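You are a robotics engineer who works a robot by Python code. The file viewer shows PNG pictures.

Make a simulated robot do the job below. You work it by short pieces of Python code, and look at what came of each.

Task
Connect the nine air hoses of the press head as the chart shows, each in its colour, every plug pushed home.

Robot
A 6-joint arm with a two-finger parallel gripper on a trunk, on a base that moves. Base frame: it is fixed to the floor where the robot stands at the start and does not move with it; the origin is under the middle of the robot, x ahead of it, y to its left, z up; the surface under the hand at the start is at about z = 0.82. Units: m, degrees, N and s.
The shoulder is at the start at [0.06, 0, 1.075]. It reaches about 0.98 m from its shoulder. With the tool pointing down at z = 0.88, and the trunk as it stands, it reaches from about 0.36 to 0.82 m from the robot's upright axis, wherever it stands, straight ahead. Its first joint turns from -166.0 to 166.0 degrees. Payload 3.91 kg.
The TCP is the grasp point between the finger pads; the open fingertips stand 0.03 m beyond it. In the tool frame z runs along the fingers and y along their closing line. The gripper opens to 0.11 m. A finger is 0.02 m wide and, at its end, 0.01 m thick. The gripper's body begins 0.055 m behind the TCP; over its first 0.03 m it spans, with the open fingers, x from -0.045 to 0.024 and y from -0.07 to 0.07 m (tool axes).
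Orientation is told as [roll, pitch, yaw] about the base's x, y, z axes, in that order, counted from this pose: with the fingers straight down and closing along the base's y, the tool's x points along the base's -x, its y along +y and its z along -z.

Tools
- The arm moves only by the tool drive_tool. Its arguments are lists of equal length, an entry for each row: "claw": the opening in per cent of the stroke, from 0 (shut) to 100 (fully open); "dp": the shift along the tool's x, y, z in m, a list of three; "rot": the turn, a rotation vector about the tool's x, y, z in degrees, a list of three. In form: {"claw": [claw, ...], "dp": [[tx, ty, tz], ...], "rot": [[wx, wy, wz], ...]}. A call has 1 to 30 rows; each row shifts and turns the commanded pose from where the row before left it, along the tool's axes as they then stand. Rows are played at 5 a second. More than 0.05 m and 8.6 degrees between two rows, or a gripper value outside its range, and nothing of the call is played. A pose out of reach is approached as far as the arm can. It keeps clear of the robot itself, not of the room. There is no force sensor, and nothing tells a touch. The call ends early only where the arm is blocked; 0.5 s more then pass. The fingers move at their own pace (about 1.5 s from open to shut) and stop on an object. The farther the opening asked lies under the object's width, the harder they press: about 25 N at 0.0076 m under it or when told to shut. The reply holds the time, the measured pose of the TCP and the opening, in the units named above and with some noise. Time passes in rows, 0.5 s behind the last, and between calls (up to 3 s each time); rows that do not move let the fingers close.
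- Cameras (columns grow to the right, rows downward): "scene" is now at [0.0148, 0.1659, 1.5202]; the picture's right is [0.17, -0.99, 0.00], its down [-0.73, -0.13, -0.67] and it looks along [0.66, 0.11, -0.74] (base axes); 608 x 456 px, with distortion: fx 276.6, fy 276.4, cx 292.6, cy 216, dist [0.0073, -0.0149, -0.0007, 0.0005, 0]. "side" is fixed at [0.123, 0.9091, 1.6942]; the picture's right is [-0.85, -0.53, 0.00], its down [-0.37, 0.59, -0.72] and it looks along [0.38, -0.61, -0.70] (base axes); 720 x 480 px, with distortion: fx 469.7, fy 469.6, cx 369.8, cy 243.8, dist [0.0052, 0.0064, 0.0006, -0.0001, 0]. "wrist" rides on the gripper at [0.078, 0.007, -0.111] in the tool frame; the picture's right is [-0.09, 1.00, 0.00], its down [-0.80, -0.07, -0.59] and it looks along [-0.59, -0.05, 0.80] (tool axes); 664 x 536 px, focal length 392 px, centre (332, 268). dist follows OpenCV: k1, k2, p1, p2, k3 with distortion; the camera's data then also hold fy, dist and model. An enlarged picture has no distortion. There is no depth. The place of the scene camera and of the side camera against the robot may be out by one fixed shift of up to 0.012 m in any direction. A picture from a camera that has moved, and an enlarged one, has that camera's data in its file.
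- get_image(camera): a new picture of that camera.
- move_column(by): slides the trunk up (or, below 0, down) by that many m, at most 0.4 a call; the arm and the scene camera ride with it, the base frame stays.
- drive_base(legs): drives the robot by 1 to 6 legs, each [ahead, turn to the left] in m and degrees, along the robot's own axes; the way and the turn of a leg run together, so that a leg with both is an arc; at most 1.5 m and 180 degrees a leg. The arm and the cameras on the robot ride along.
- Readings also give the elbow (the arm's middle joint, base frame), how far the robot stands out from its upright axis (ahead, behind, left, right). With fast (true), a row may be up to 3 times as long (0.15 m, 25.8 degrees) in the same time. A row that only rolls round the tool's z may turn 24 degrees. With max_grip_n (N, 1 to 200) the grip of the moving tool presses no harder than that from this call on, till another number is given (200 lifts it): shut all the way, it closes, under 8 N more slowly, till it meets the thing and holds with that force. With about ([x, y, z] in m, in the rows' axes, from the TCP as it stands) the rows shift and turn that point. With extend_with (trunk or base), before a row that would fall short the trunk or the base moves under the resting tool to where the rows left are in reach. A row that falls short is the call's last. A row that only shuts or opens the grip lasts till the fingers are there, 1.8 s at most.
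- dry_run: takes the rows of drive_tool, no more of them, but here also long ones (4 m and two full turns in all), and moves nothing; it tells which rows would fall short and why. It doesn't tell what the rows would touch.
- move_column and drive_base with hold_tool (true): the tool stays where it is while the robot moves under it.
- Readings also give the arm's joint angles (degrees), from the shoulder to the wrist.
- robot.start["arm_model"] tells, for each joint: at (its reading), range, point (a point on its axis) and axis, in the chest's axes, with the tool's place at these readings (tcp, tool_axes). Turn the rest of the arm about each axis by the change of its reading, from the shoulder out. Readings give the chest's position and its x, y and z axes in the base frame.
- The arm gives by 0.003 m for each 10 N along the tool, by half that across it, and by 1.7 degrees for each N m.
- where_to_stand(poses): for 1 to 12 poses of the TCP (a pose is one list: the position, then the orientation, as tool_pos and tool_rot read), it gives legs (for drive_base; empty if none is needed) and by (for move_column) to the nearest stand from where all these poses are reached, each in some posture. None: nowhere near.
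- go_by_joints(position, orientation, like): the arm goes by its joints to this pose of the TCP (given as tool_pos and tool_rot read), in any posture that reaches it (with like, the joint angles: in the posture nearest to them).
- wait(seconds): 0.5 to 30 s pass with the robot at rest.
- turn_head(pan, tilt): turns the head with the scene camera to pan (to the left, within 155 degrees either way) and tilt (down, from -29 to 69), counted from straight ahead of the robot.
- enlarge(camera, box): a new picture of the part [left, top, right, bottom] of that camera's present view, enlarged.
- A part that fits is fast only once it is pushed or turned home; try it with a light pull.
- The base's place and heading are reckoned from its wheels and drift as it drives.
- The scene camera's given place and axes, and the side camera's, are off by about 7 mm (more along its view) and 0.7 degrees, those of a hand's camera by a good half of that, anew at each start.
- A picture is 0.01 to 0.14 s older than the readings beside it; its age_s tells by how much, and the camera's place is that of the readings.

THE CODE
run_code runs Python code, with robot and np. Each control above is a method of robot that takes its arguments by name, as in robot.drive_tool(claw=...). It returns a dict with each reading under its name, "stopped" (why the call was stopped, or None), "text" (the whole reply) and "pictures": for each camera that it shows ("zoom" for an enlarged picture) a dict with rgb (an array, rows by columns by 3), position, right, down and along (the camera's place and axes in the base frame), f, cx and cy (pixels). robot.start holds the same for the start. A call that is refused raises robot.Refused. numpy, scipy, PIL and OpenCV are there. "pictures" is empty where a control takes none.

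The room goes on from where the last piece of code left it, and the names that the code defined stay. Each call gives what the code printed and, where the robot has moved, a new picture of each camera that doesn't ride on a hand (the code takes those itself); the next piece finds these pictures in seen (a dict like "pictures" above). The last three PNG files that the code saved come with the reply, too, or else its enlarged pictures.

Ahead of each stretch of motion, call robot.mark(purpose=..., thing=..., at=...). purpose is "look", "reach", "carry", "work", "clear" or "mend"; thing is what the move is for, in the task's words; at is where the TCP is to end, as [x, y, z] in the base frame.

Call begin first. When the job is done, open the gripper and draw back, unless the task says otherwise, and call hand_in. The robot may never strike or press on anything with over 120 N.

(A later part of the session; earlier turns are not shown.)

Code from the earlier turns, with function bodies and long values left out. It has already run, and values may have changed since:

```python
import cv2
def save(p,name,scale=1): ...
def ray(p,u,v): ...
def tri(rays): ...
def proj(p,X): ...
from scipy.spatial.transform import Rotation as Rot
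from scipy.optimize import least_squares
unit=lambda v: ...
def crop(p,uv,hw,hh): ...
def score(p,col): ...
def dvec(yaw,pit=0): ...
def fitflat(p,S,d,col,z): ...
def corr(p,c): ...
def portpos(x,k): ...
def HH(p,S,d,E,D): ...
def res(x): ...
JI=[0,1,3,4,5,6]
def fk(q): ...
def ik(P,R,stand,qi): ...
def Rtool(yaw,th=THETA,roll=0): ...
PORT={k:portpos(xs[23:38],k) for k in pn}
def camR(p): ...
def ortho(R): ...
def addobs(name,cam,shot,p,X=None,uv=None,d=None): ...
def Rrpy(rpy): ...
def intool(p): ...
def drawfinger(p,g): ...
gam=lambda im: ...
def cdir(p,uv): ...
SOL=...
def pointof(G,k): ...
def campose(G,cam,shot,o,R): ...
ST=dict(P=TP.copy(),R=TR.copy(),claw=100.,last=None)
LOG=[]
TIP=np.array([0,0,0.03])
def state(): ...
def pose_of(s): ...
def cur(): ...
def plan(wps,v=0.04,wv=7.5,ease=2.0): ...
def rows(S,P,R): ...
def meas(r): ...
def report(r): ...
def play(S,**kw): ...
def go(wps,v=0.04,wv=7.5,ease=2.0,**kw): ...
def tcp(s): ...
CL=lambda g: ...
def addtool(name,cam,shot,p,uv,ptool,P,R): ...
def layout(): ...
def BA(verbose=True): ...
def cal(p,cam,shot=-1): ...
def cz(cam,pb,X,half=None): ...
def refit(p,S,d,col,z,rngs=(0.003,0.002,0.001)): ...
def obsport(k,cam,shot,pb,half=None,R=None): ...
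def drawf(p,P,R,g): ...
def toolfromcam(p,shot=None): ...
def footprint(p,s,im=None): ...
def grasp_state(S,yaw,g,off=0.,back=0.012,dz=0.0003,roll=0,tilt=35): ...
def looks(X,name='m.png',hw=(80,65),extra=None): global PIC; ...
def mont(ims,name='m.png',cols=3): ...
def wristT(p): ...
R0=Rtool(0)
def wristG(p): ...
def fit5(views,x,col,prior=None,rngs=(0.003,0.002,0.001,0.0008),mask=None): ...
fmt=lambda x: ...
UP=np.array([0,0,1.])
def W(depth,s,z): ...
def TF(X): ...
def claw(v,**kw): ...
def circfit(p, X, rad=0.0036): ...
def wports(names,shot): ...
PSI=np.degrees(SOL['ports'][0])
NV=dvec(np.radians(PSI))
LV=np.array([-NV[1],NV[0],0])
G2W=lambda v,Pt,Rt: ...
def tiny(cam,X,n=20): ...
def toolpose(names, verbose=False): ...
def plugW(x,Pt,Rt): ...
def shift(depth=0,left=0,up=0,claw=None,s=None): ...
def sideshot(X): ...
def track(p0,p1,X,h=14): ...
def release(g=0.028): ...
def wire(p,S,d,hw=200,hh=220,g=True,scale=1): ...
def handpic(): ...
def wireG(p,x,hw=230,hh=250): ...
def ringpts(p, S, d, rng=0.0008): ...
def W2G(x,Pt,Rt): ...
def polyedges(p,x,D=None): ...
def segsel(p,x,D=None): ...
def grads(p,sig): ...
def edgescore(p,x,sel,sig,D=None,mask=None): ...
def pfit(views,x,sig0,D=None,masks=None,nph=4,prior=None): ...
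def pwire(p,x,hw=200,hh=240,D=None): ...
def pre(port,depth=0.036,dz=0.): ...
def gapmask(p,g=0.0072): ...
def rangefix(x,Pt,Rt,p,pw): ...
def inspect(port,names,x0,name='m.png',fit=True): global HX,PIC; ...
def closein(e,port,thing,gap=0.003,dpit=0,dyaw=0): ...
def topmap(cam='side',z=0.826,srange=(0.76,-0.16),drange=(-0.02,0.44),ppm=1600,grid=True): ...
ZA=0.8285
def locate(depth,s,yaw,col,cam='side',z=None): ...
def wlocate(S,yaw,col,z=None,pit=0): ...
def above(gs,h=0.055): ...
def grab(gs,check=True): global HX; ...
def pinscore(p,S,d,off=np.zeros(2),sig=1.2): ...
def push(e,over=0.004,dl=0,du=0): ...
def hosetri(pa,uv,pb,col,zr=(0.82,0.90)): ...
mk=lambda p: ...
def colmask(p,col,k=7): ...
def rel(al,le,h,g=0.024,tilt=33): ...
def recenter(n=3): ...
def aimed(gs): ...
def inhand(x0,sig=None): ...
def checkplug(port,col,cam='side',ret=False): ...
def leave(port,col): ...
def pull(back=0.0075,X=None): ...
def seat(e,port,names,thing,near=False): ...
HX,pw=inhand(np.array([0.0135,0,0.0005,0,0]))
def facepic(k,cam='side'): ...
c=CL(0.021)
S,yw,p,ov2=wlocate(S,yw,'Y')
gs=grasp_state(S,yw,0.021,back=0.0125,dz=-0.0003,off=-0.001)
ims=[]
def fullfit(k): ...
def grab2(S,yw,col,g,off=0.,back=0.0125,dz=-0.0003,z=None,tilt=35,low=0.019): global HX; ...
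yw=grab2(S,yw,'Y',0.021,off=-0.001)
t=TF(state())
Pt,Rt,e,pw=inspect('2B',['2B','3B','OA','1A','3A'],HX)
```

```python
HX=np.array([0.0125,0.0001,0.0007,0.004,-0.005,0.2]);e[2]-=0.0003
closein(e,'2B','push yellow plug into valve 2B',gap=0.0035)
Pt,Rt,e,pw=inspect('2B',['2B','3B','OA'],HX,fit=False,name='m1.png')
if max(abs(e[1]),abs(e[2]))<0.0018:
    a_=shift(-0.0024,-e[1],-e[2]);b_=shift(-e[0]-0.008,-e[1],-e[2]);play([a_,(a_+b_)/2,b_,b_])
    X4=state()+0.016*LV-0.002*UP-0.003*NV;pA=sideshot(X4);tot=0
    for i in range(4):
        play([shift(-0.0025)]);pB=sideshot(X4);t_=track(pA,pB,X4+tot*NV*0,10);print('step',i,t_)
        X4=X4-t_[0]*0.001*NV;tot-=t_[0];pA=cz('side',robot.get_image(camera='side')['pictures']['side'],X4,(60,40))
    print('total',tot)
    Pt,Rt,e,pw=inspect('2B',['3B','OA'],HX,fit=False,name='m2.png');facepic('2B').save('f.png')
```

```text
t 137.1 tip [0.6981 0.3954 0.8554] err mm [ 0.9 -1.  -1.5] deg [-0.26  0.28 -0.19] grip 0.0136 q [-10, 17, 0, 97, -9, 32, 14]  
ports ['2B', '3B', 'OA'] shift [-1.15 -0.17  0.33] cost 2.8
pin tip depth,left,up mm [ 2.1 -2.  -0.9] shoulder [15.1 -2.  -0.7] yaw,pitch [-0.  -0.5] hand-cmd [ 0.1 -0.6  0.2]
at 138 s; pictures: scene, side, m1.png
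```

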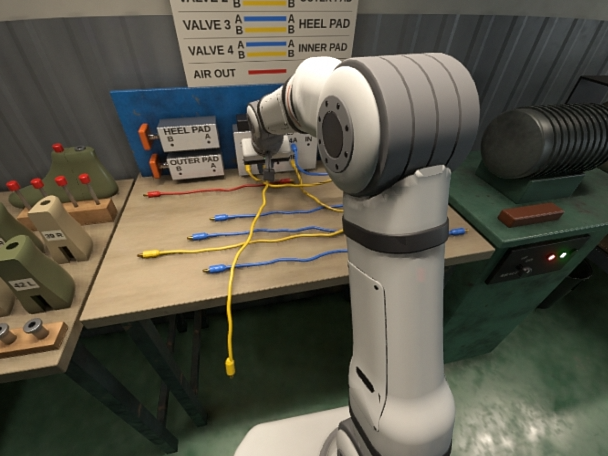

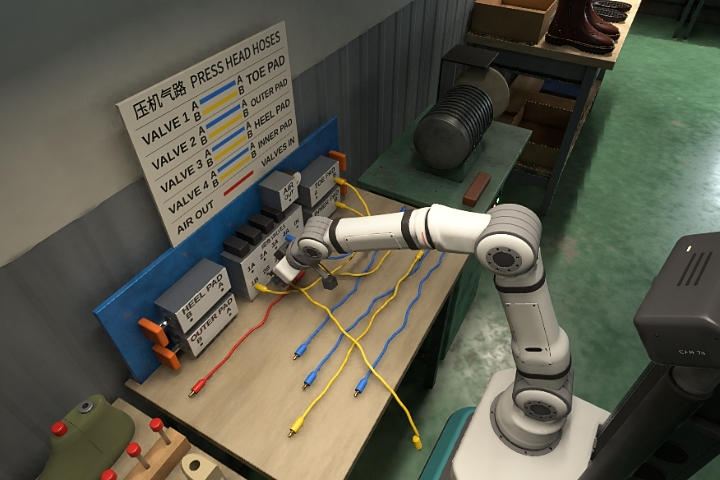

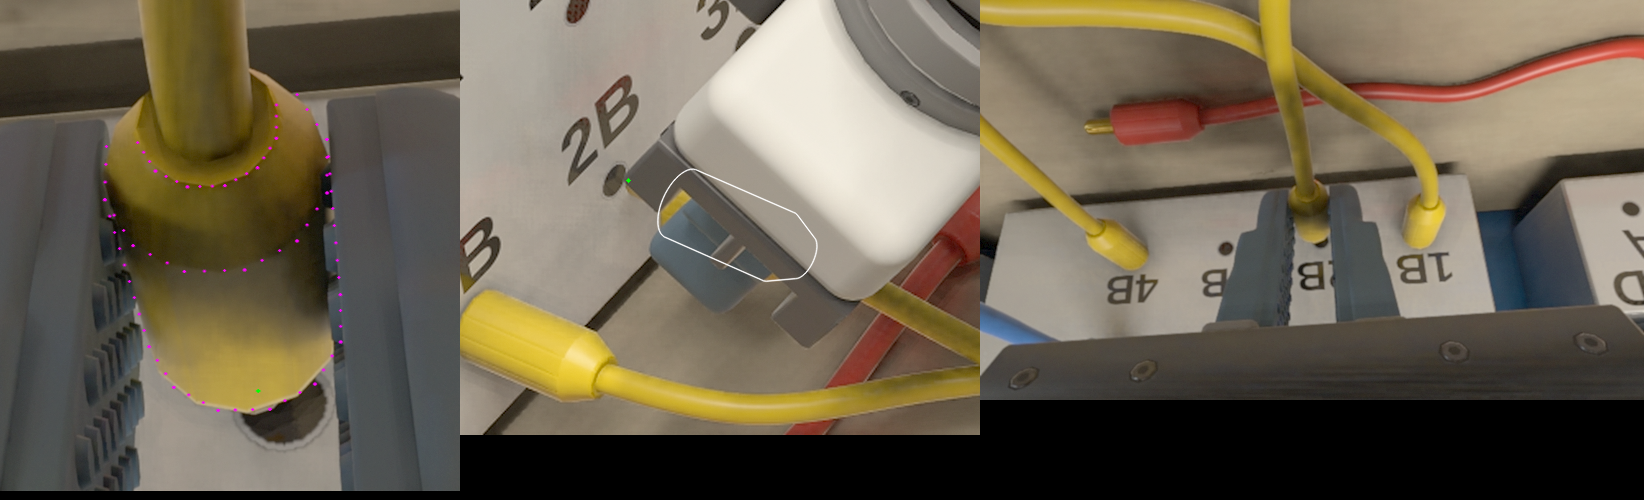

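```python
play([shift(0,-e[1]*0.9,-e[2]*0.9)])
Pt,Rt,e,pw=inspect('2B',['2B','3B','OA'],HX,fit=False,name='m1.png')
def stagepush(e,n=4,st=0.0025):
    a_=shift(-min(e[0],0.003)*0.7,-e[1],-e[2]);b_=shift(-e[0]-0.008,-e[1],-e[2]);play([a_,(a_+b_)/2,b_,b_])
    X4=state()+0.016*LV-0.002*UP;pA=sideshot(X4);tot=0
    for i in range(n):
        play([shift(-st)]);pB=sideshot(X4);t_=track(pA,pB,X4,10);print('step',i,t_)
        X4=X4-t_[0]*0.001*NV;tot-=t_[0];pA=sideshot(X4)
    print('total',tot)
if max(abs(e[1]),abs(e[2]))<0.0015:
    stagepush(e)
    Pt,Rt,e,pw=inspect('2B',['3B','OA'],HX,fit=False,name='m2.png');facepic('2B').save('f.png')
```

```text
t 141.5 tip [0.6978 0.3968 0.8575] err mm [ 0.7 -1.3 -0.2] deg [-0.26  0.28 -0.19] grip 0.0134 q [-10, 17, 0, 97, -9, 32, 15]  
ports ['2B', '3B', 'OA'] shift [-2.03 -0.58  0.79] cost 5.4
pin tip depth,left,up mm [ 2.  -0.9 -0.1] shoulder [15.  -0.9  0. ] yaw,pitch [ 0.  -0.6] hand-cmd [-0.1 -1.3  0.2]
t 142.7 tip [0.7074 0.3991 0.8559] err mm [ 0.6 -0.4 -1.8] deg [-0.37  0.58 -0.35] grip 0.0136 q [-10, 18, 0, 94, -9, 34, 15]  
t 143.6 tip [0.7087 0.3989 0.8571] err mm [-0.7 -0.8 -0.7] deg [-0.28  0.48 -0.49] grip 0.0136 q [-10, 18, 0, 94, -9, 34, 15]  
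step 0 (-0.06, array([-0.25,  0.25]), 0.99)
t 144.1 tip [0.7096 0.3978 0.8586] err mm [-2.1 -2.1  0.9] deg [-0.13  0.79 -0.28] grip 0.0134 q [-10, 19, 0, 94, -9, 34, 14]  
step 1 (0.0, array([0., 0.]), 1.0)
t 144.8 tip [0.7118 0.3992 0.8574] err mm [-2.4 -0.9 -0.3] deg [-0.13  0.79 -0.28] grip 0.0134 q [-10, 19, 0, 93, -8, 34, 14]  
step 2 (-0.22, array([-1.,  1.]), 0.98)
t 145.3 tip [0.7138 0.398  0.8575] err mm [-2.9 -2.3 -0.2] deg [-0.13  0.79 -0.28] grip 0.0134 q [-10, 19, 0, 93, -8, 34, 14]  
step 3 (-0.22, array([-1.,  1.]), 0.99)
total 0.5
ports ['3B'] shift [ 0.06 -0.88  0.61] cost 1.3
pin tip depth,left,up mm [-14.7  -0.1  -0.5] shoulder [-1.7 -0.  -0.3] yaw,pitch [-0.1 -1.1] hand-cmd [ 3.2 -1.3 -0.1]
at 145 s; pictures: scene, side, m1.png, m2.png, f.png
```

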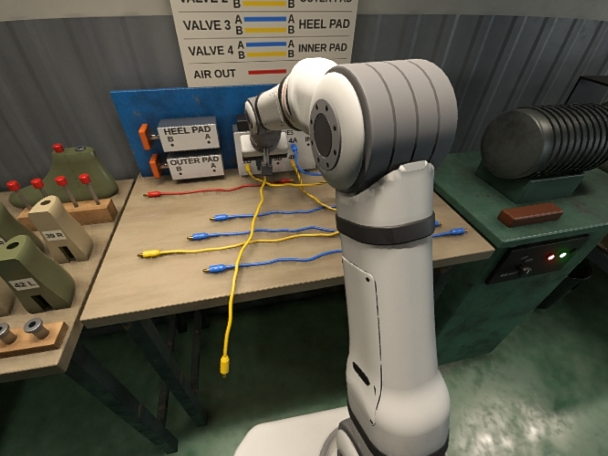

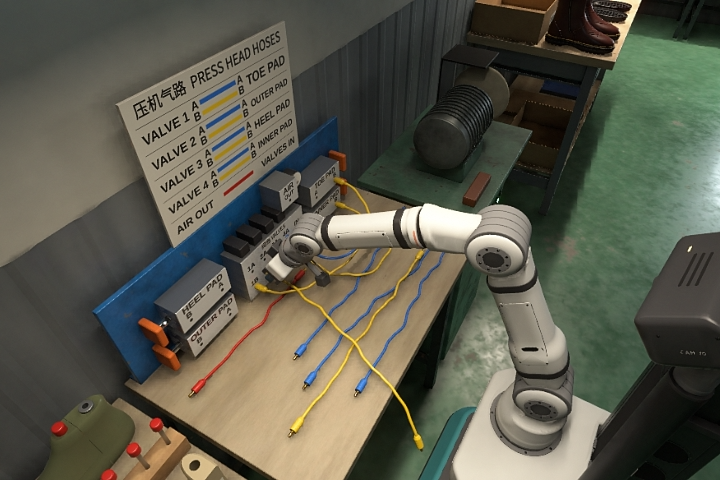

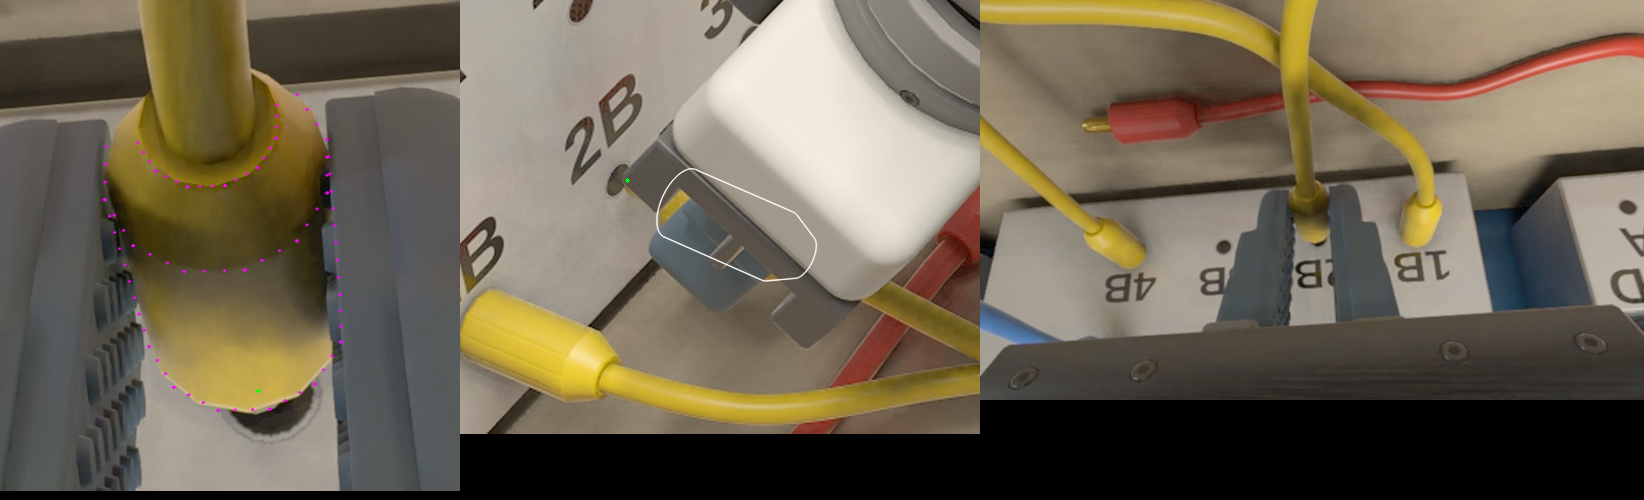

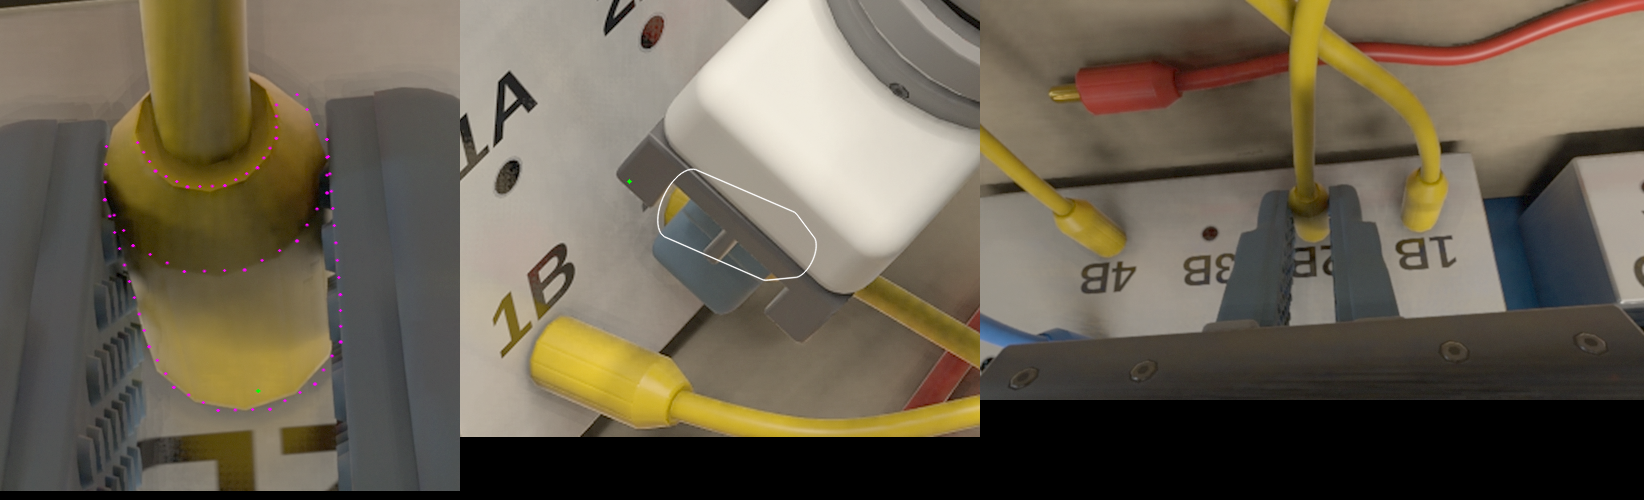

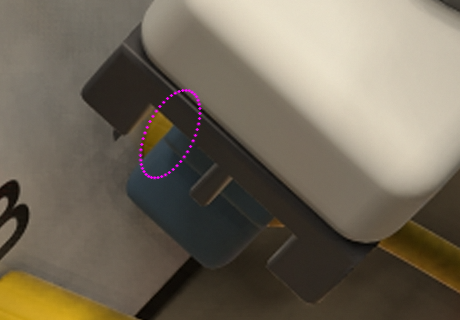

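```python
def fingerX(): return state()+0.0165*LV+ST['R']@np.array([-0.008,0,-0.001])
def track(p0,p1,X,h=16):
    def pre_(p):
        g=cv2.GaussianBlur(p['rgb'].astype(np.float32),(0,0),1.0);return g
    u,v=np.round(proj(p0,X)).astype(int);k=4;m=16
    T=cv2.resize(pre_(p0)[v-h:v+h,u-h:u+h],None,fx=k,fy=k,interpolation=cv2.INTER_CUBIC)
    I=cv2.resize(pre_(p1)[v-h-m:v+h+m,u-h-m:u+h+m],None,fx=k,fy=k,interpolation=cv2.INTER_CUBIC)
    c=cv2.matchTemplate(I,T,cv2.TM_CCOEFF_NORMED);j,i=np.unravel_index(c.argmax(),c.shape);dd=np.array([i/k-m,j/k-m])
    a_=(proj(p0,X-0.001*NV)-proj(p0,X));return round(float(dd@a_/(a_@a_)),2),dd,round(float(c.max()),2),round(float(T.mean(2).std()),1)
X4=fingerX()-0.003*NV;pA=sideshot(X4);i0=crop(pA,proj(pA,X4),16,16).resize((160,160))
play([shift(-0.003)]);pB=sideshot(X4);print('press',track(pA,pB,X4));i1=facepic('2B')
s=shift(0.0062);play([(cur()+s)/2,s]);pC=sideshot(X4);print('eased',track(pB,pC,X4));i2=facepic('2B')
mont([i0,i1,i2])
```

```text
t 145.9 tip [0.7138 0.398  0.8575] err mm [-5.7 -2.4 -0.1] deg [-0.31  1.08 -0.49] grip 0.0134 q [-10, 19, 0, 93, -8, 35, 14]  
press (-0.15, array([-0.25, -0.25]), 1.0, 14.9)
t 146.7 tip [0.7139 0.3981 0.8574] err mm [ 0.2 -2.1 -0.4] deg [-0.11  0.49 -0.28] grip 0.0134 q [-10, 19, 0, 93, -9, 34, 14]  
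eased (0.0, array([0., 0.]), 1.0, 14.9)
at 147 s; pictures: scene, side, m.png
```

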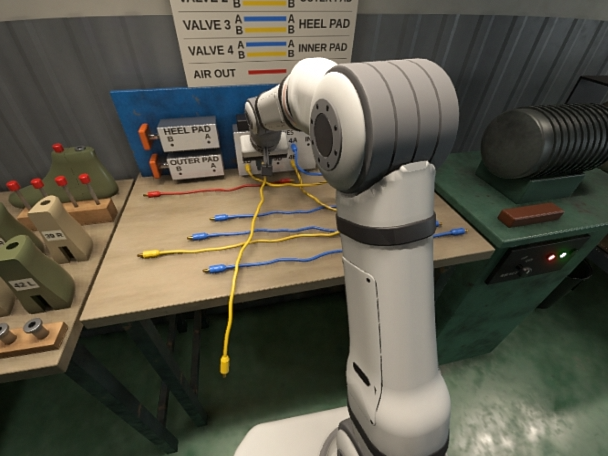

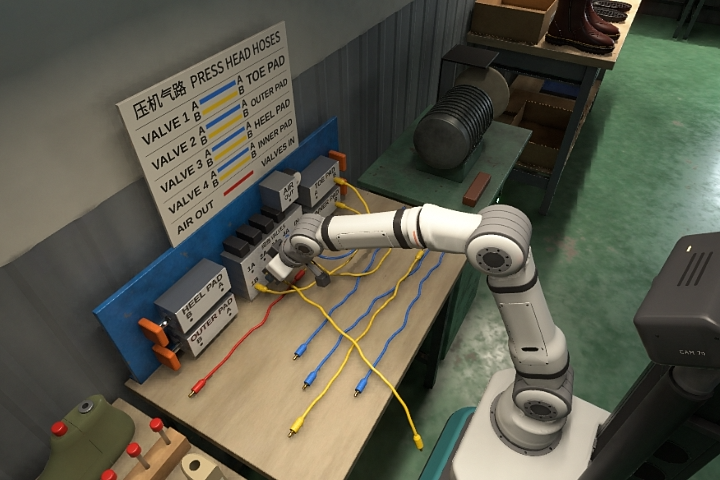

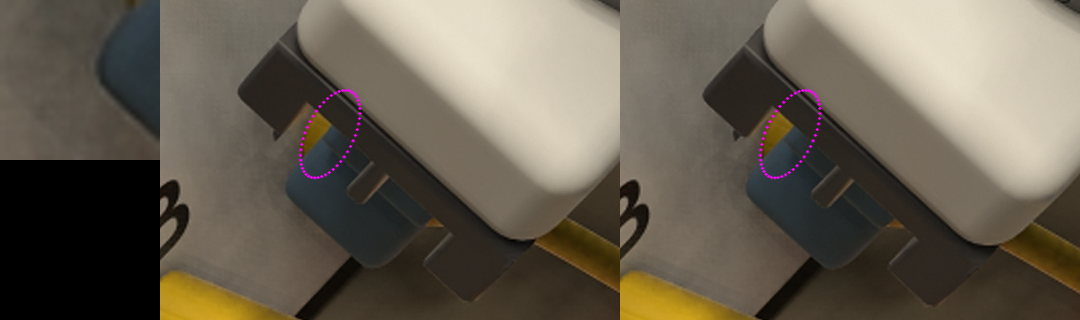

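```python
def release(g=0.027):
    s=shift(0,claw=CL(g));return play([s,s,s])
robot.mark(purpose='clear',thing='yellow plug in valve 2B',at=tcp(shift(0.008,0,0.025)))
release()
gs=shift(0.003,TF(PORT['1B'])[1]-TF(PORT['2B'])[1]-0.0008,0);gs[3]+=1
robot.mark(purpose='mend',thing='yellow plug in valve 1B, 1 mm short of home',at=tcp(gs))
r=go([shift(0.006,0,0.02),shift(0.009,0.022,0.03),shift(0.005,0,0.02,s=gs),gs],v=0.014,ease=1.5)
pw=handpic();x0=np.array([0.0145,0,0.001,0,0]);y,fv=pfit([pw],x0,[.002,.003,.003,.05,.05],nph=2);print(fmt(y));pwire(pw,y,230,250).save('m.png')
```

```text
t 147.6 tip [0.7155 0.3998 0.8582] err mm [ 1.6 -0.3  0.3] deg [-0.16 -0.01 -0.24] grip 0.0271 q [-10, 19, 0, 93, -9, 33, 14]  
t 149.9 tip [0.709  0.4419 0.857 ] err mm [ 0.8 -0.9 -0.9] deg [-0.24 -0.02 -0.4 ] grip 0.0271 q [-15, 20, 0, 93, -13, 34, 20]  
[13.6 -0.   0.5  1.9  0.6]
at 150 s; pictures: scene, side, m.png
```

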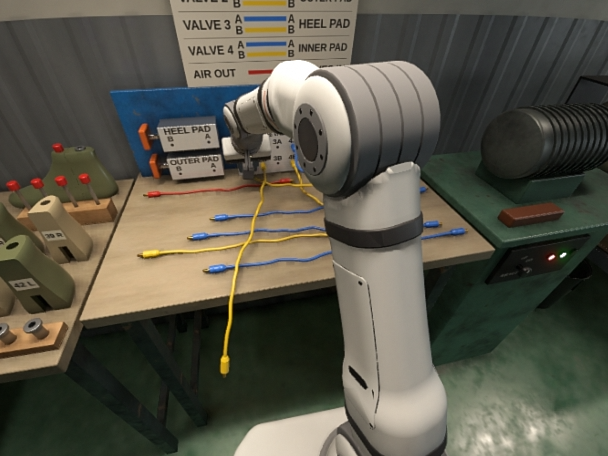

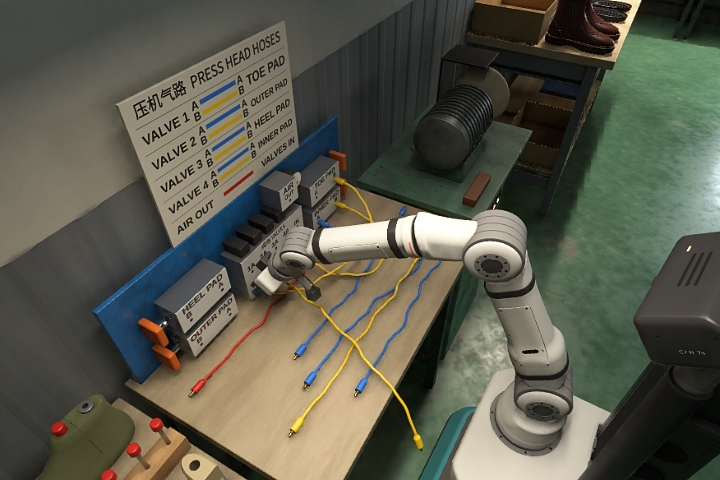

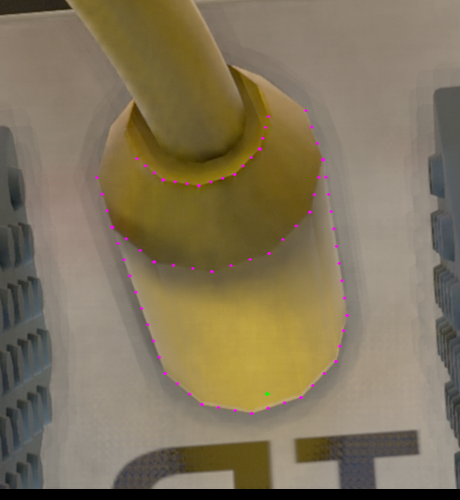

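```python
claw(0)
X4=fingerX()-0.003*NV;pA=sideshot(X4)
robot.mark(purpose='work',thing='press yellow plug home in valve 1B',at=tcp(shift(-0.001)))
s=shift(-0.0075);s[3]-=0.6;play([(cur()+s)/2,s,s]);pB=sideshot(X4);print('press',track(pA,pB,X4));i1=facepic('1B')
s=shift(0.0055);play([(cur()+s)/2,s]);pC=sideshot(X4);print('eased',track(pB,pC,X4));i2=facepic('1B')
sd_=robot.get_image(camera='side')['pictures']['side'];sc_=robot.get_image(camera='scene')['pictures']['scene']
X,er=tri([ray(cal(sd_,'side'),418,441),ray(cal(sc_,'scene'),225,364)]);print(X,TF(X),er)
ps=cz('side',sd_,X);pc=cz('scene',sc_,X)
mont([i1,i2,ps['rgb'],pc['rgb']],cols=2)
save(topmap(srange=(0.7,-0.1),drange=(0.0,0.52),ppm=1100),'top.png')
```

```text
t 150.6 tip [0.7091 0.4416 0.8574] err mm [ 0.9 -1.1 -0.5] deg [-0.33 -0.03 -0.35] grip 0.0137 q [-15, 20, 0, 93, -13, 34, 20]  
t 151.8 tip [0.7103 0.4424 0.8578] err mm [-4.8 -0.8  0.2] deg [-0.32  0.98 -0.09] grip 0.0134 q [-15, 20, 0, 91, -12, 36, 20]  
press (-1.48, array([-3.25, -1.  ]), 0.99, 20.7)
t 152.4 tip [0.7103 0.4422 0.8577] err mm [ 0.4 -0.7  0. ] deg [-0.29  0.58 -0.19] grip 0.0134 q [-15, 20, 0, 92, -13, 35, 21]  
eased (0.15, array([0.25, 0.25]), 1.0, 19.9)
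[0.2473 0.5061 0.7269] [0.4697 0.4894 0.7269] [np.float64(2.905865574462362e-05), np.float64(2.9058655744698025e-05)]
at 152 s; pictures: scene, side, m.png, top.png
```

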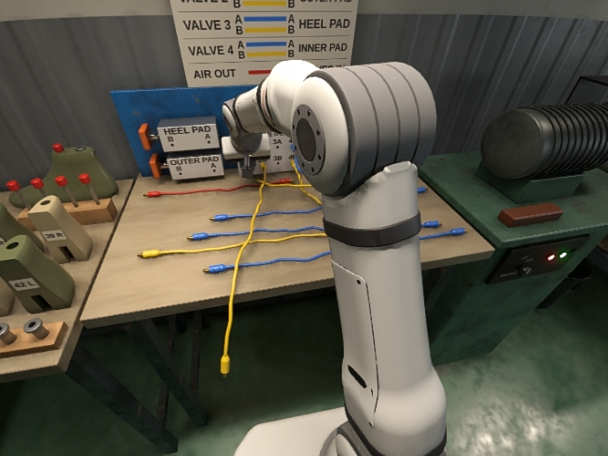

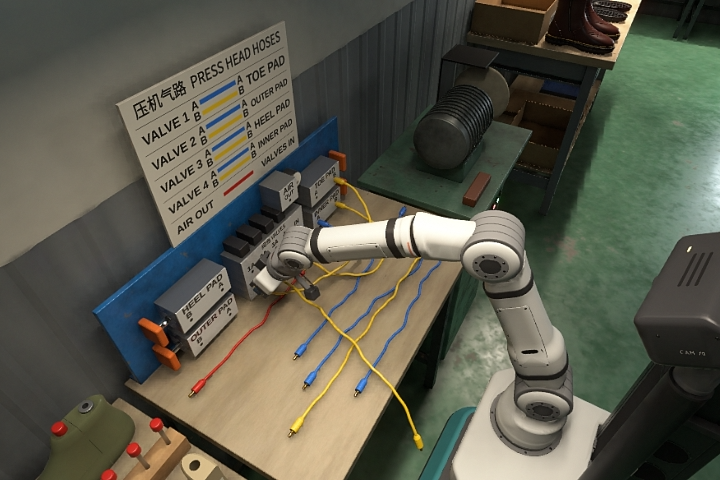

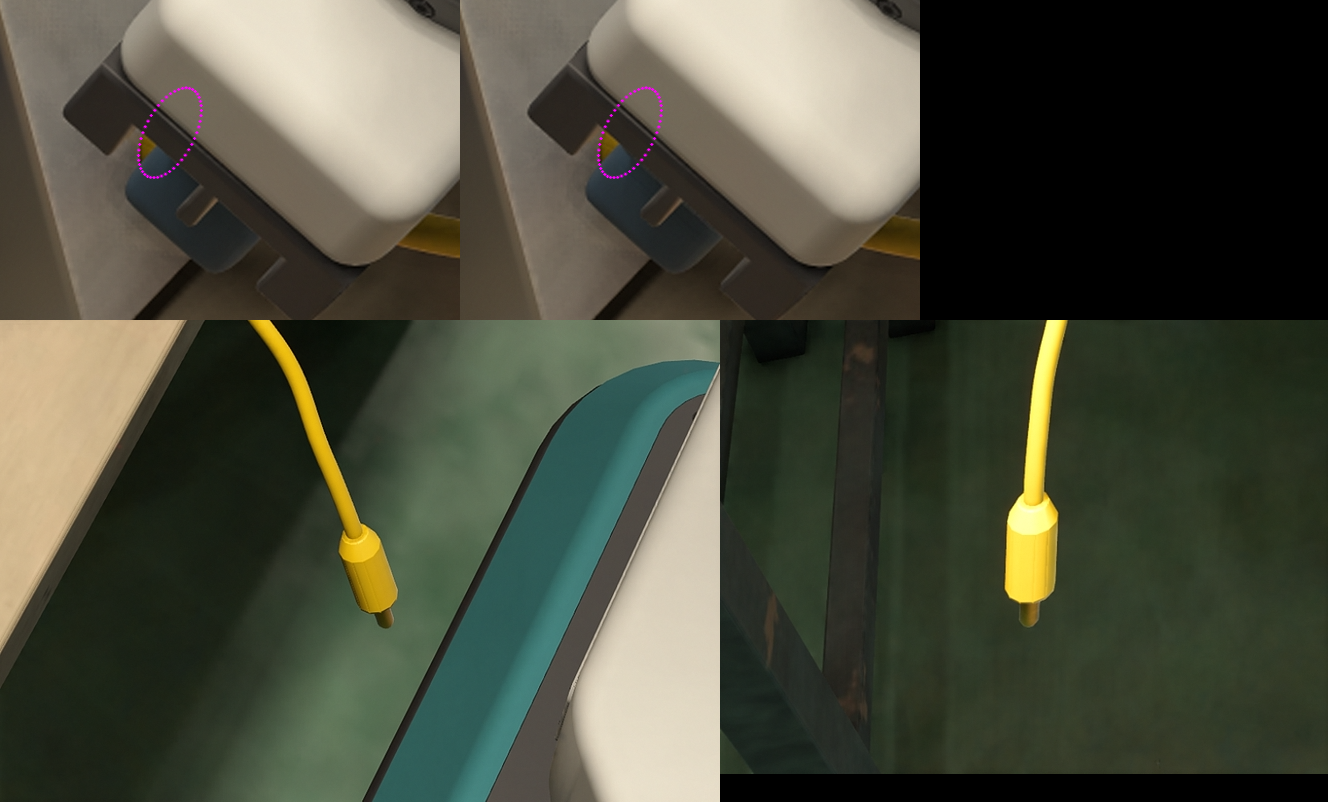

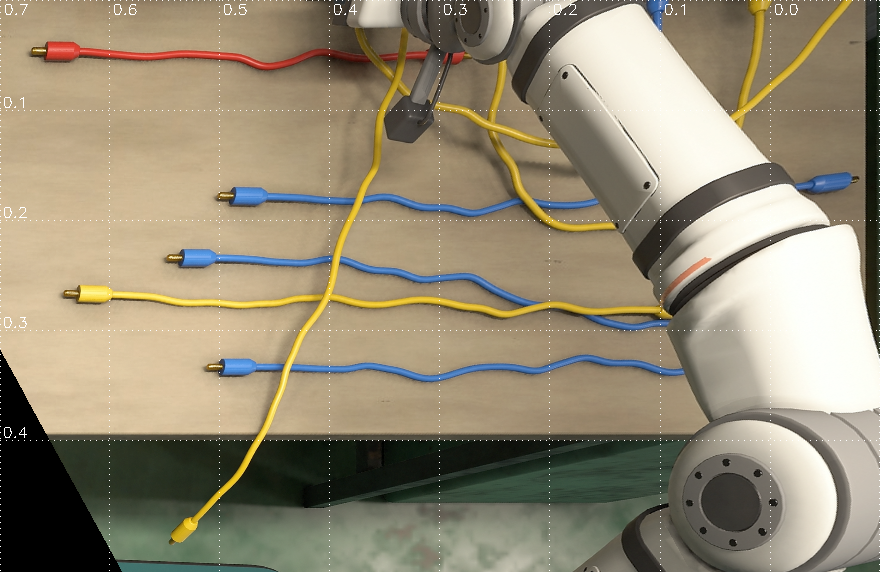

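```python
tipX=tri([ray(ps,386,625-320),ray(pc,1029-720,624-320)])[0];tailX=tri([ray(ps,352,532-320),ray(pc,1035-720,498-320)])[0]
d=unit(tipX-tailX);print(np.linalg.norm(tipX-tailX))
x0=np.r_[tipX-0.013*d,np.arctan2(d[1],d[0]),np.arcsin(d[2])]
yH,fv=pfit([ps,pc],x0,[.003,.003,.003,.3,.1],nph=2);print(fmt(x0),fmt(yH),fv)
mont([pwire(ps,yH,120,120),pwire(pc,yH,120,120)])
def Rplug(d,roll):
    yw_=np.arctan2(d[1],d[0]);l=np.array([-np.sin(yw_),np.cos(yw_),0]);Fm=np.c_[d,l,np.cross(d,l)]
    return Rot.from_rotvec(d*np.radians(roll)).as_matrix()@Fm
def eul(R,guess):
    return least_squares(lambda a_:Rot.from_matrix(Rtool(*a_)@R.T).as_rotvec(),guess).x
BODY=np.array([[x_,y_,z_] for x_ in(-0.045,0.024) for y_ in(-.07,.07) for z_ in(-0.055,-0.11)]+[[0.065+x_,y_,-0.1+z_] for x_ in(0,0.045) for y_ in(-.012,.025) for z_ in(0,-0.045)])
stand=[0.0092,0.283,1.5,0.791]
d=dvec(yH[3],yH[4])
for roll in(-60,-45,-30,-15,0,15,30,45):
    Fm=Rplug(d,roll);R=Fm@R0;P=yH[:3]-0.0125*d-R@TIP;a_=eul(R,[170,-30,0])
    q,e_=ik(P,R,stand,[-60,0,130,0,60,-100]);Bw=np.array([TF(P+R@b_) for b_ in BODY]);low=Bw[Bw[:,2]<0.835]
    print(roll,np.round(a_),'q',np.round(q),round(e_,3),'min depth of low parts',low[:,0].min().round(3) if len(low) else None,'wrist',np.round(P-0.205*R[:,2],2))
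```

```text
0.04310966837659004
[241.3 507.7 713.4 162.5 -60.7] [241.3 507.7 714.8 162.8 -62.6] -6.2412184773986565
-60 [220. -40. -24.] q [-32. -21. 168. -72. -23. -99.] 0.0 min depth of low parts 0.443 wrist [0.18 0.35 0.89]
-45 [204. -35. -19.] q [-52. -24. 165. -95.   2. -51.] 0.0 min depth of low parts 0.464 wrist [0.15 0.39 0.91]
-30 [190. -31. -13.] q [-65. -20. 159. -58.  22. -68.] 0.0 min depth of low parts 0.483 wrist [0.14 0.44 0.92]
-15 [176. -28.  -7.] q [-71. -13. 153. -47.  36. -64.] 0.0 min depth of low parts 0.482 wrist [0.13 0.49 0.93]
0 [163. -28.  -0.] q [-72.  -6. 146. -39.  48. -61.] 0.0 min depth of low parts 0.462 wrist [0.14 0.54 0.93]
15 [149. -28.   7.] q [-71.   1. 139. -31.  58. -58.] 0.0 min depth of low parts 0.441 wrist [0.16 0.58 0.93]
30 [136. -31.  13.] q [-68.   8. 132. -25.  67. -54.] 0.0 min depth of low parts 0.42 wrist [0.19 0.62 0.92]
45 [121. -35.  19.] q [-65.  15. 126. -19.  76. -50.] 0.0 min depth of low parts 0.401 wrist [0.23 0.65 0.91]
at 152 s; pictures: m.png
```

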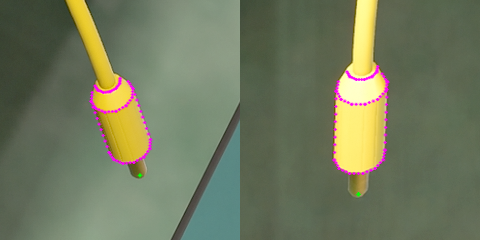

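```python
def gstate(y,roll,g,guess,back=0.0125,deep=0.002):
    d=dvec(y[3],y[4]);Fm=Rplug(d,roll);R=Fm@R0;X=y[:3]-back*d-deep*Fm[:,2];return np.r_[X,eul(R,guess),CL(g)],Fm,R
gs,Fm,R=gstate(yH,20,0.034,[145,-29,9]);print(gs)
pg=gs.copy();pg[:3]+=0.025*Fm[:,2]-0.025*R[:,2]
robot.mark(purpose='clear',thing='yellow plug in valve 1B',at=tcp(shift(0.04,0,0.06)));release();c=CL(0.034)
wps=[shift(0.012,0,0.025),shift(0.05,0.01,0.085),[*W(0.22,0.48,0.955),60,18,0,c],[*W(0.42,0.53,0.90),122,-14,5,c],np.r_[pg[:3]-0.045*R[:,2]+[0,0,0.01],pg[3:]],pg]
Sx=plan(wps,v=0.042,ease=2.5);print(len(Sx))
a_=rows(Sx[::2] if len(Sx)>30 else Sx,ST['P'],ST['R'])[0];print(robot.dry_run(**a_)['text'])
q=np.array(ST['last']['joint angles'])[JI]
for s in Sx[::3]:
    q,e_=ik(*pose_of(s),stand,q);print(np.round(TF(s[:3]),3),np.round(q))
```

```text
[  0.2481   0.5048   0.725  144.8865 -28.9845   9.0703  30.9091]
t 153.8 tip [0.7114 0.4417 0.8583] err mm [ 1.2 -1.2  0.4] deg [-0.33 -0.02 -0.15] grip 0.0274 q [-15, 20, 0, 92, -13, 34, 21]  
28
every row is in reach
[0.015 0.397 0.866] [-15.  19.  92. -12.  35.  20.]
[0.077 0.413 0.945] [-18.   9.  93. -12.  44.  21.]
[0.144 0.445 0.953] [-19.   3.  97.   4.  51.  -8.]
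[0.189 0.468 0.955] [-19.   3.  96.  11.  62. -30.]
[0.246 0.489 0.954] [-24.   2.  96.  10.  73. -46.]
[0.309 0.509 0.942] [-32.   1.  98.   5.  80. -55.]
[0.372 0.524 0.921] [-44.  -1. 102.  -4.  84. -62.]
[0.436 0.531 0.891] [-59.  -3. 111. -13.  84. -64.]
[0.501 0.533 0.826] [-77.  -2. 123. -22.  79. -59.]
[0.493 0.514 0.757] [-75.   2. 132. -25.  68. -56.]
at 154 s; pictures: scene, side
```

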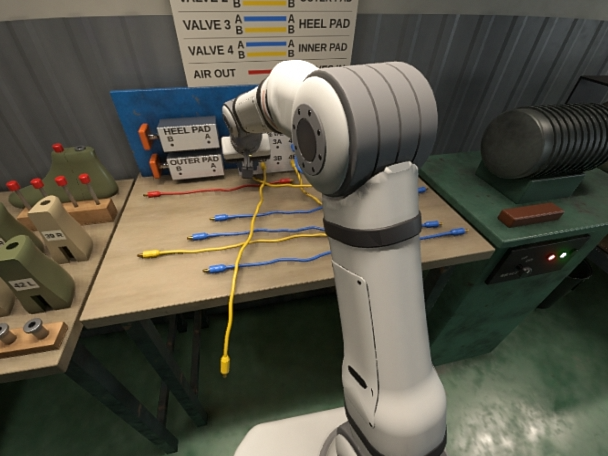

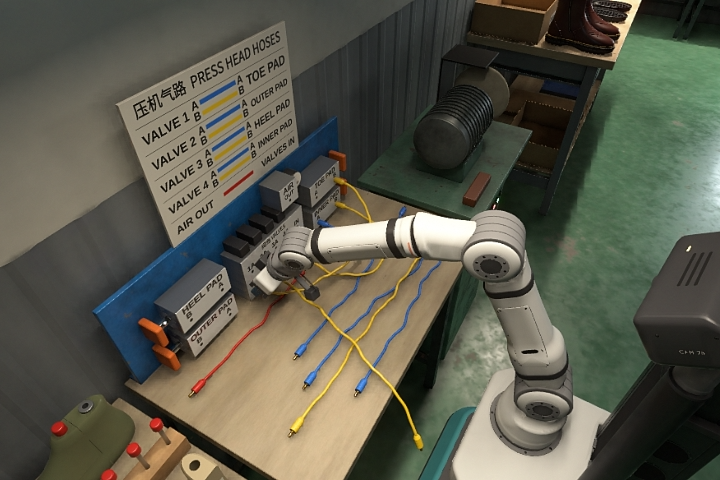

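```python
robot.mark(purpose='mend',thing='yellow hose plug hanging over the table edge',at=tcp(gs))
r=play(Sx)
pb=robot.get_image(camera='wrist')['pictures']['wrist'];pw=cz('wrist',pb,yH[:3]-0.012*d,(80,65))
S0=yH.copy();best=None
sc=score(pw,'Y');dt=cv2.distanceTransform((sc>0.4).astype(np.uint8),cv2.DIST_L2,5);print(np.unravel_index(dt.argmax(),dt.shape)[::-1],proj(pw,yH[:3]-0.012*d))
y1,fv=pfit([pw],yH,[.004,.004,.004,.3,.1],nph=2);print(fmt(y1),fv)
mont([pwire(pw,yH),pwire(pw,y1),gam(pb['rgb'][:400]),checkplug('1B','Y'),checkplug('2B','Y')],cols=3)
```

```text
t 159.8 tip [0.2232 0.5279 0.7563] err mm [ 0.5 -1.  -1.2] deg [-0.07  0.15 -0.25] grip 0.0337 q [-75, 2, 0, 132, -25, 68, -56]  
(np.int64(307), np.int64(216)) [332.9246 270.7024]
[242.  509.5 714.1 162.5 -62.4] -2.381456160607302
1B gap at shoulder 0.0 mm (score 2.62)
2B gap at shoulder -0.6 mm (score 2.60)
at 160 s; pictures: scene, side, m.png
```

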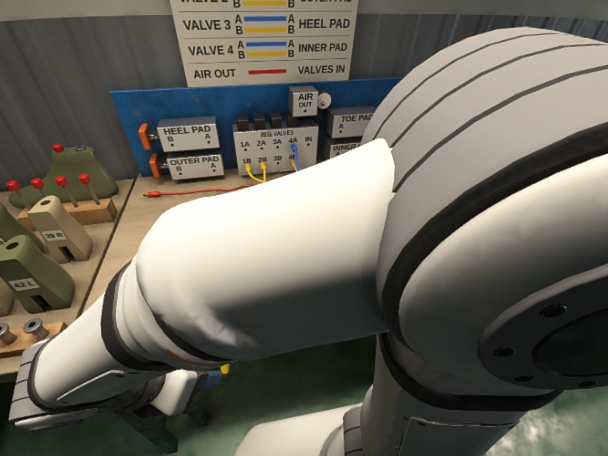

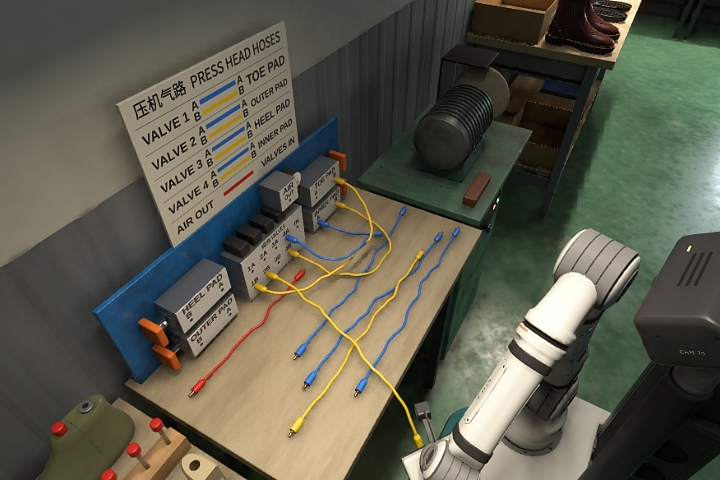

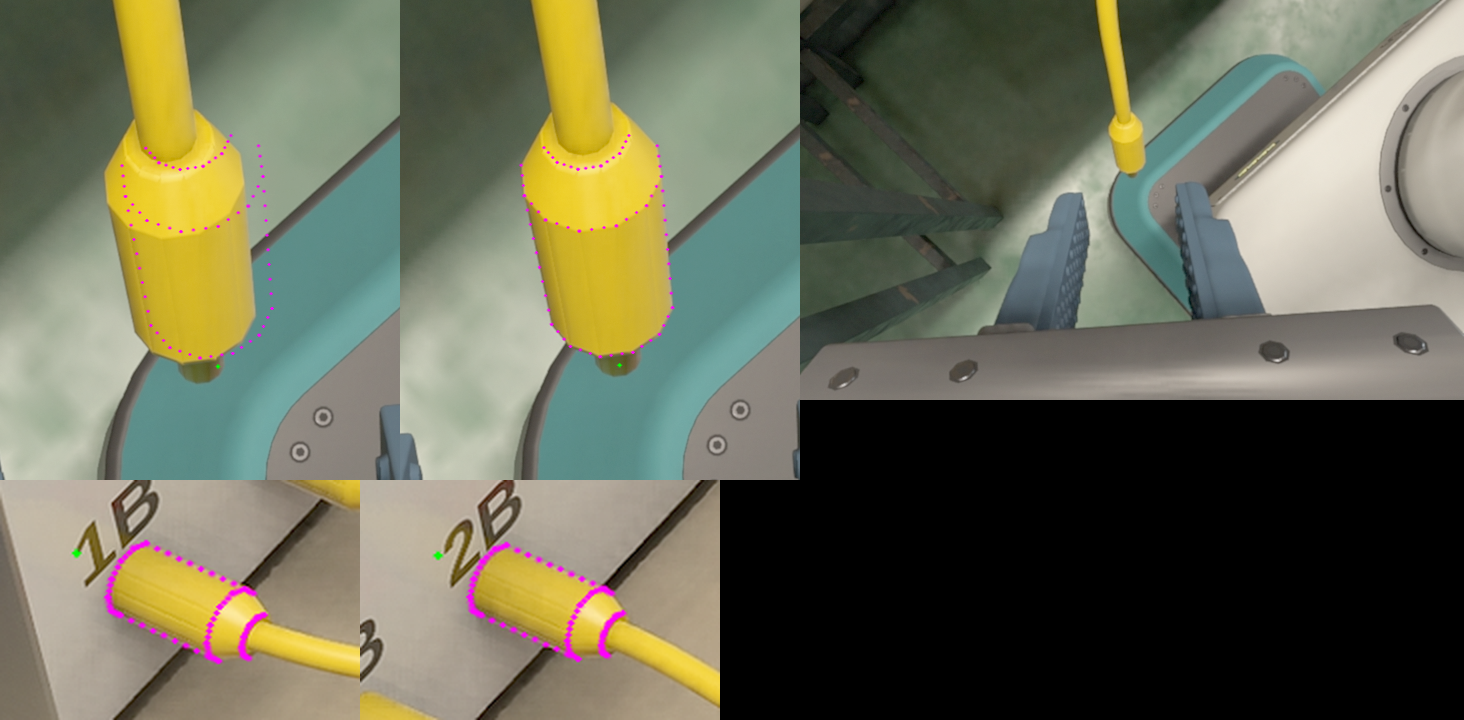

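```python
gs,Fm,R=gstate(y1,20,0.034,gs[3:6],deep=0.0015)
Pt,Rt=toolfromcam(pb);gs[:3]-=Pt+Rt@TIP-state()
go([gs],v=0.016,ease=1.5);claw(0)
HX,pw=inhand(np.array([0.0125,0,0.0015,0,0]));pwire(pw,HX,230,250).save('m0.png')
if not(-0.003<HX[2]<0.005 and 0.0125<ST['last']['grip_width']<0.0155 and abs(HX[4])<0.12): raise RuntimeError('check the grip')
robot.mark(purpose='carry',thing='yellow hose plug to outer pad B',at=tcp(pre('OB')))
r=go([[*W(0.466,0.497,0.79),142,-18,7,0],[*W(0.425,0.53,0.885),124,10,2,0],[*W(0.32,0.595,0.94),82,33,0,0],[*W(0.19,0.605,0.93),35,35,0,0],[*W(0.105,0.583,0.88),7,35,0,0],pre('OB',0.07,0.001),pre('OB',0.053,-0.001),pre('OB',0.037,-0.001)],v=0.034,ease=2.5)
Pt,Rt,e,pw=inspect('OB',['OB','OA','HA','HB'],HX)
```

```text
t 161.0 tip [0.2457 0.5063 0.7239] err mm [-0.6 -0.1 -0.6] deg [-0.12  0.   -0.  ] grip 0.0337 q [-70, 4, 0, 136, -29, 61, -56]  
t 161.8 tip [0.2456 0.5064 0.7242] err mm [-0.7 -0.  -0.3] deg [-0.04 -0.04  0.04] grip 0.0133 q [-70, 4, 0, 136, -29, 61, -56]  
in hand [12.8  0.2  0.2  0.4 -0.5] -1.05
t 168.0 tip [0.6738 0.6203 0.8546] err mm [ 0.4 -1.7  1.1] deg [-0.01  0.1  -0.12] grip 0.0133 q [-33, 26, 0, 83, -26, 43, 46]  
in hand [13.1  0.2  0.   0.5 -0.4] -1.12
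ports ['OB', 'OA'] shift [-0.07 -0.22  0.99] cost 1.1
side view: score 0.00 range +7.9 mm, across +1.50 mm [20.3 -0.2 -3.3  0.5 -0.4]
side view not used
pin tip depth,left,up mm [10.4 -2.   0.4] shoulder [23.4 -2.   0.5] yaw,pitch [ 0.4 -0.5] hand-cmd [-0.5 -2.2  1.5]
at 168 s; pictures: scene, side, m0.png, m.png
```

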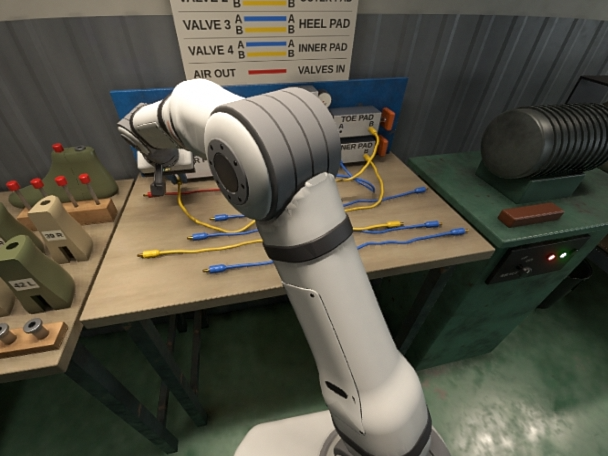

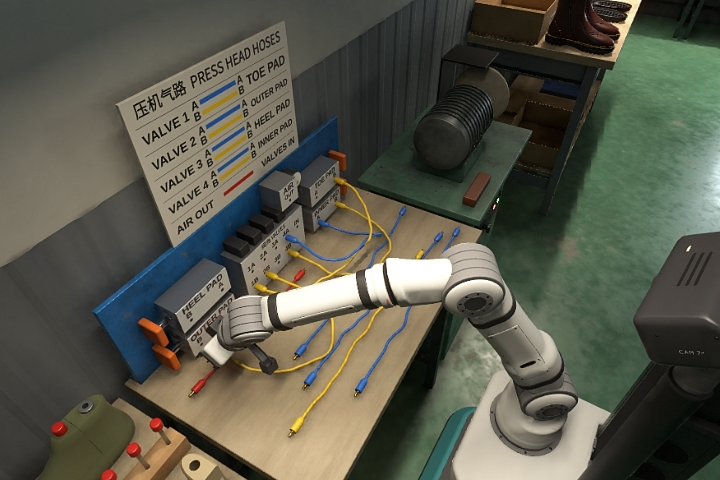

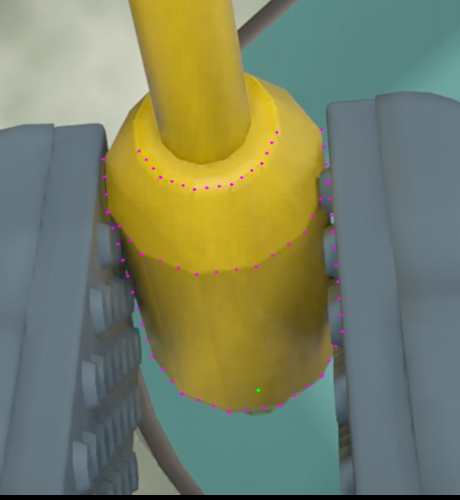

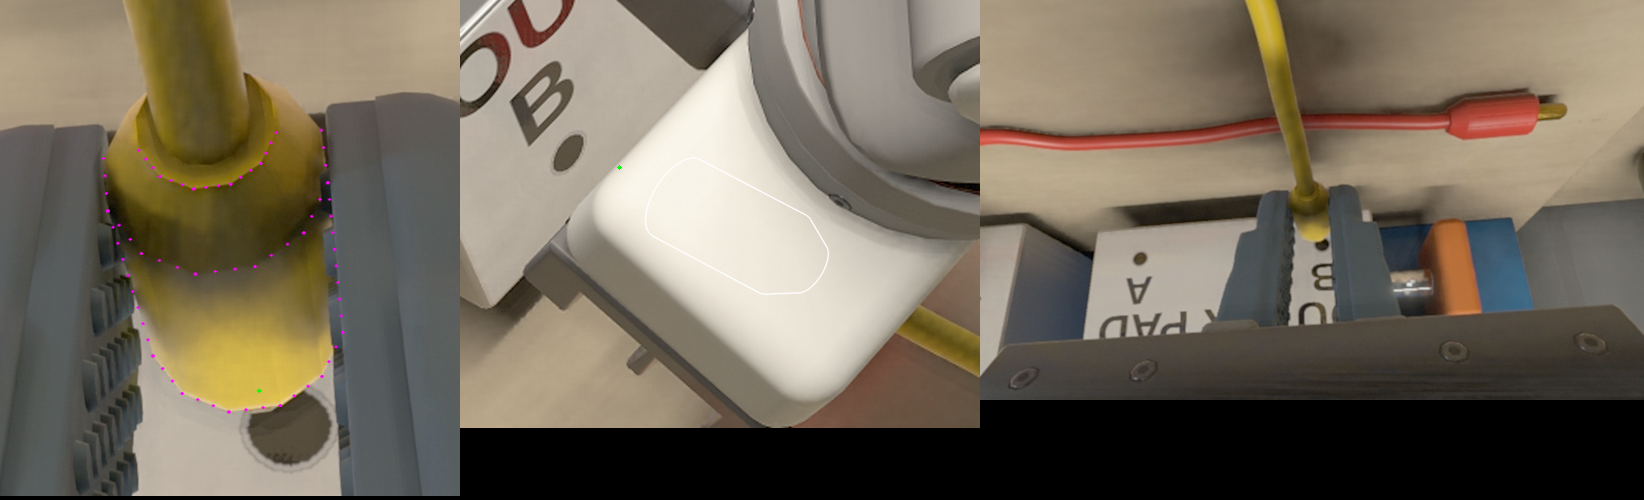

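```python
def seat(e,port,names,thing):
    global HX
    if e[0]>0.0045 or max(abs(e[1]),abs(e[2]))>0.0013:
        closein(e,port,thing,gap=min(e[0],0.004))
        Pt,Rt,e,pw=inspect(port,names,HX,name='m1.png',fit=False)
    else: robot.mark(purpose='work',thing=thing,at=tcp(shift(-e[0]-0.013)))
    if max(abs(e[1]),abs(e[2]))>0.0016 and max(abs(e[1]),abs(e[2]))<0.004:
        play([shift(0,-e[1]*0.9,-e[2]*0.9)]);Pt,Rt,e,pw=inspect(port,names,HX,name='m1.png',fit=False)
    if max(abs(e[1]),abs(e[2]))>0.0016 or not 0.001<e[0]<0.008: print('NOT LINED UP');return False,e
    push(e,over=0.0065)
    Pt,Rt,e,pw=inspect(port,[n for n in names if n!=port],HX,fit=False,name='m2.png')
    if e[0]>-0.0105: print('NOT HOME');return False,e
    s=shift(0.006);play([(cur()+s)/2,s]);return True,e
ok,e=seat(e,'OB',['OB','OA'],'push yellow plug into outer pad B')
save(topmap('side',ppm=1200),'top.png')
```

```text
t 168.9 tip [0.6805 0.6248 0.852 ] err mm [ 0.8  0.5 -1.1] deg [-0.01  0.1  -0.12] grip 0.0133 q [-33, 27, 0, 82, -26, 43, 46]  
ports ['OB', 'OA'] shift [-0.91 -0.1   0.98] cost 2.1
pin tip depth,left,up mm [ 4.3  0.6 -1. ] shoulder [17.3  0.5 -0.9] yaw,pitch [ 0.3 -0.5] hand-cmd [-0.2 -1.6  0.5]
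t 170.6 tip [0.699  0.6242 0.8535] err mm [-4.1 -1.  -0.3] deg [-0.32  1.08 -0.29] grip 0.0132 q [-32, 30, 0, 76, -23, 46, 42]  
ports ['OA'] shift [-0.37 -0.92 -0.05] cost 1.1
pin tip depth,left,up mm [-14.5  -0.1  -0.5] shoulder [-1.5 -0.2 -0.2] yaw,pitch [ 0.2 -1.4] hand-cmd [ 4.8 -1.7  0.4]
t 171.2 tip [0.699  0.6242 0.8532] err mm [ 1.7 -0.8 -0.7] deg [-0.04  0.6  -0.02] grip 0.0132 q [-32, 30, 0, 77, -24, 45, 43]
at 171 s; pictures: scene, side, m1.png, m2.png, top.png
```

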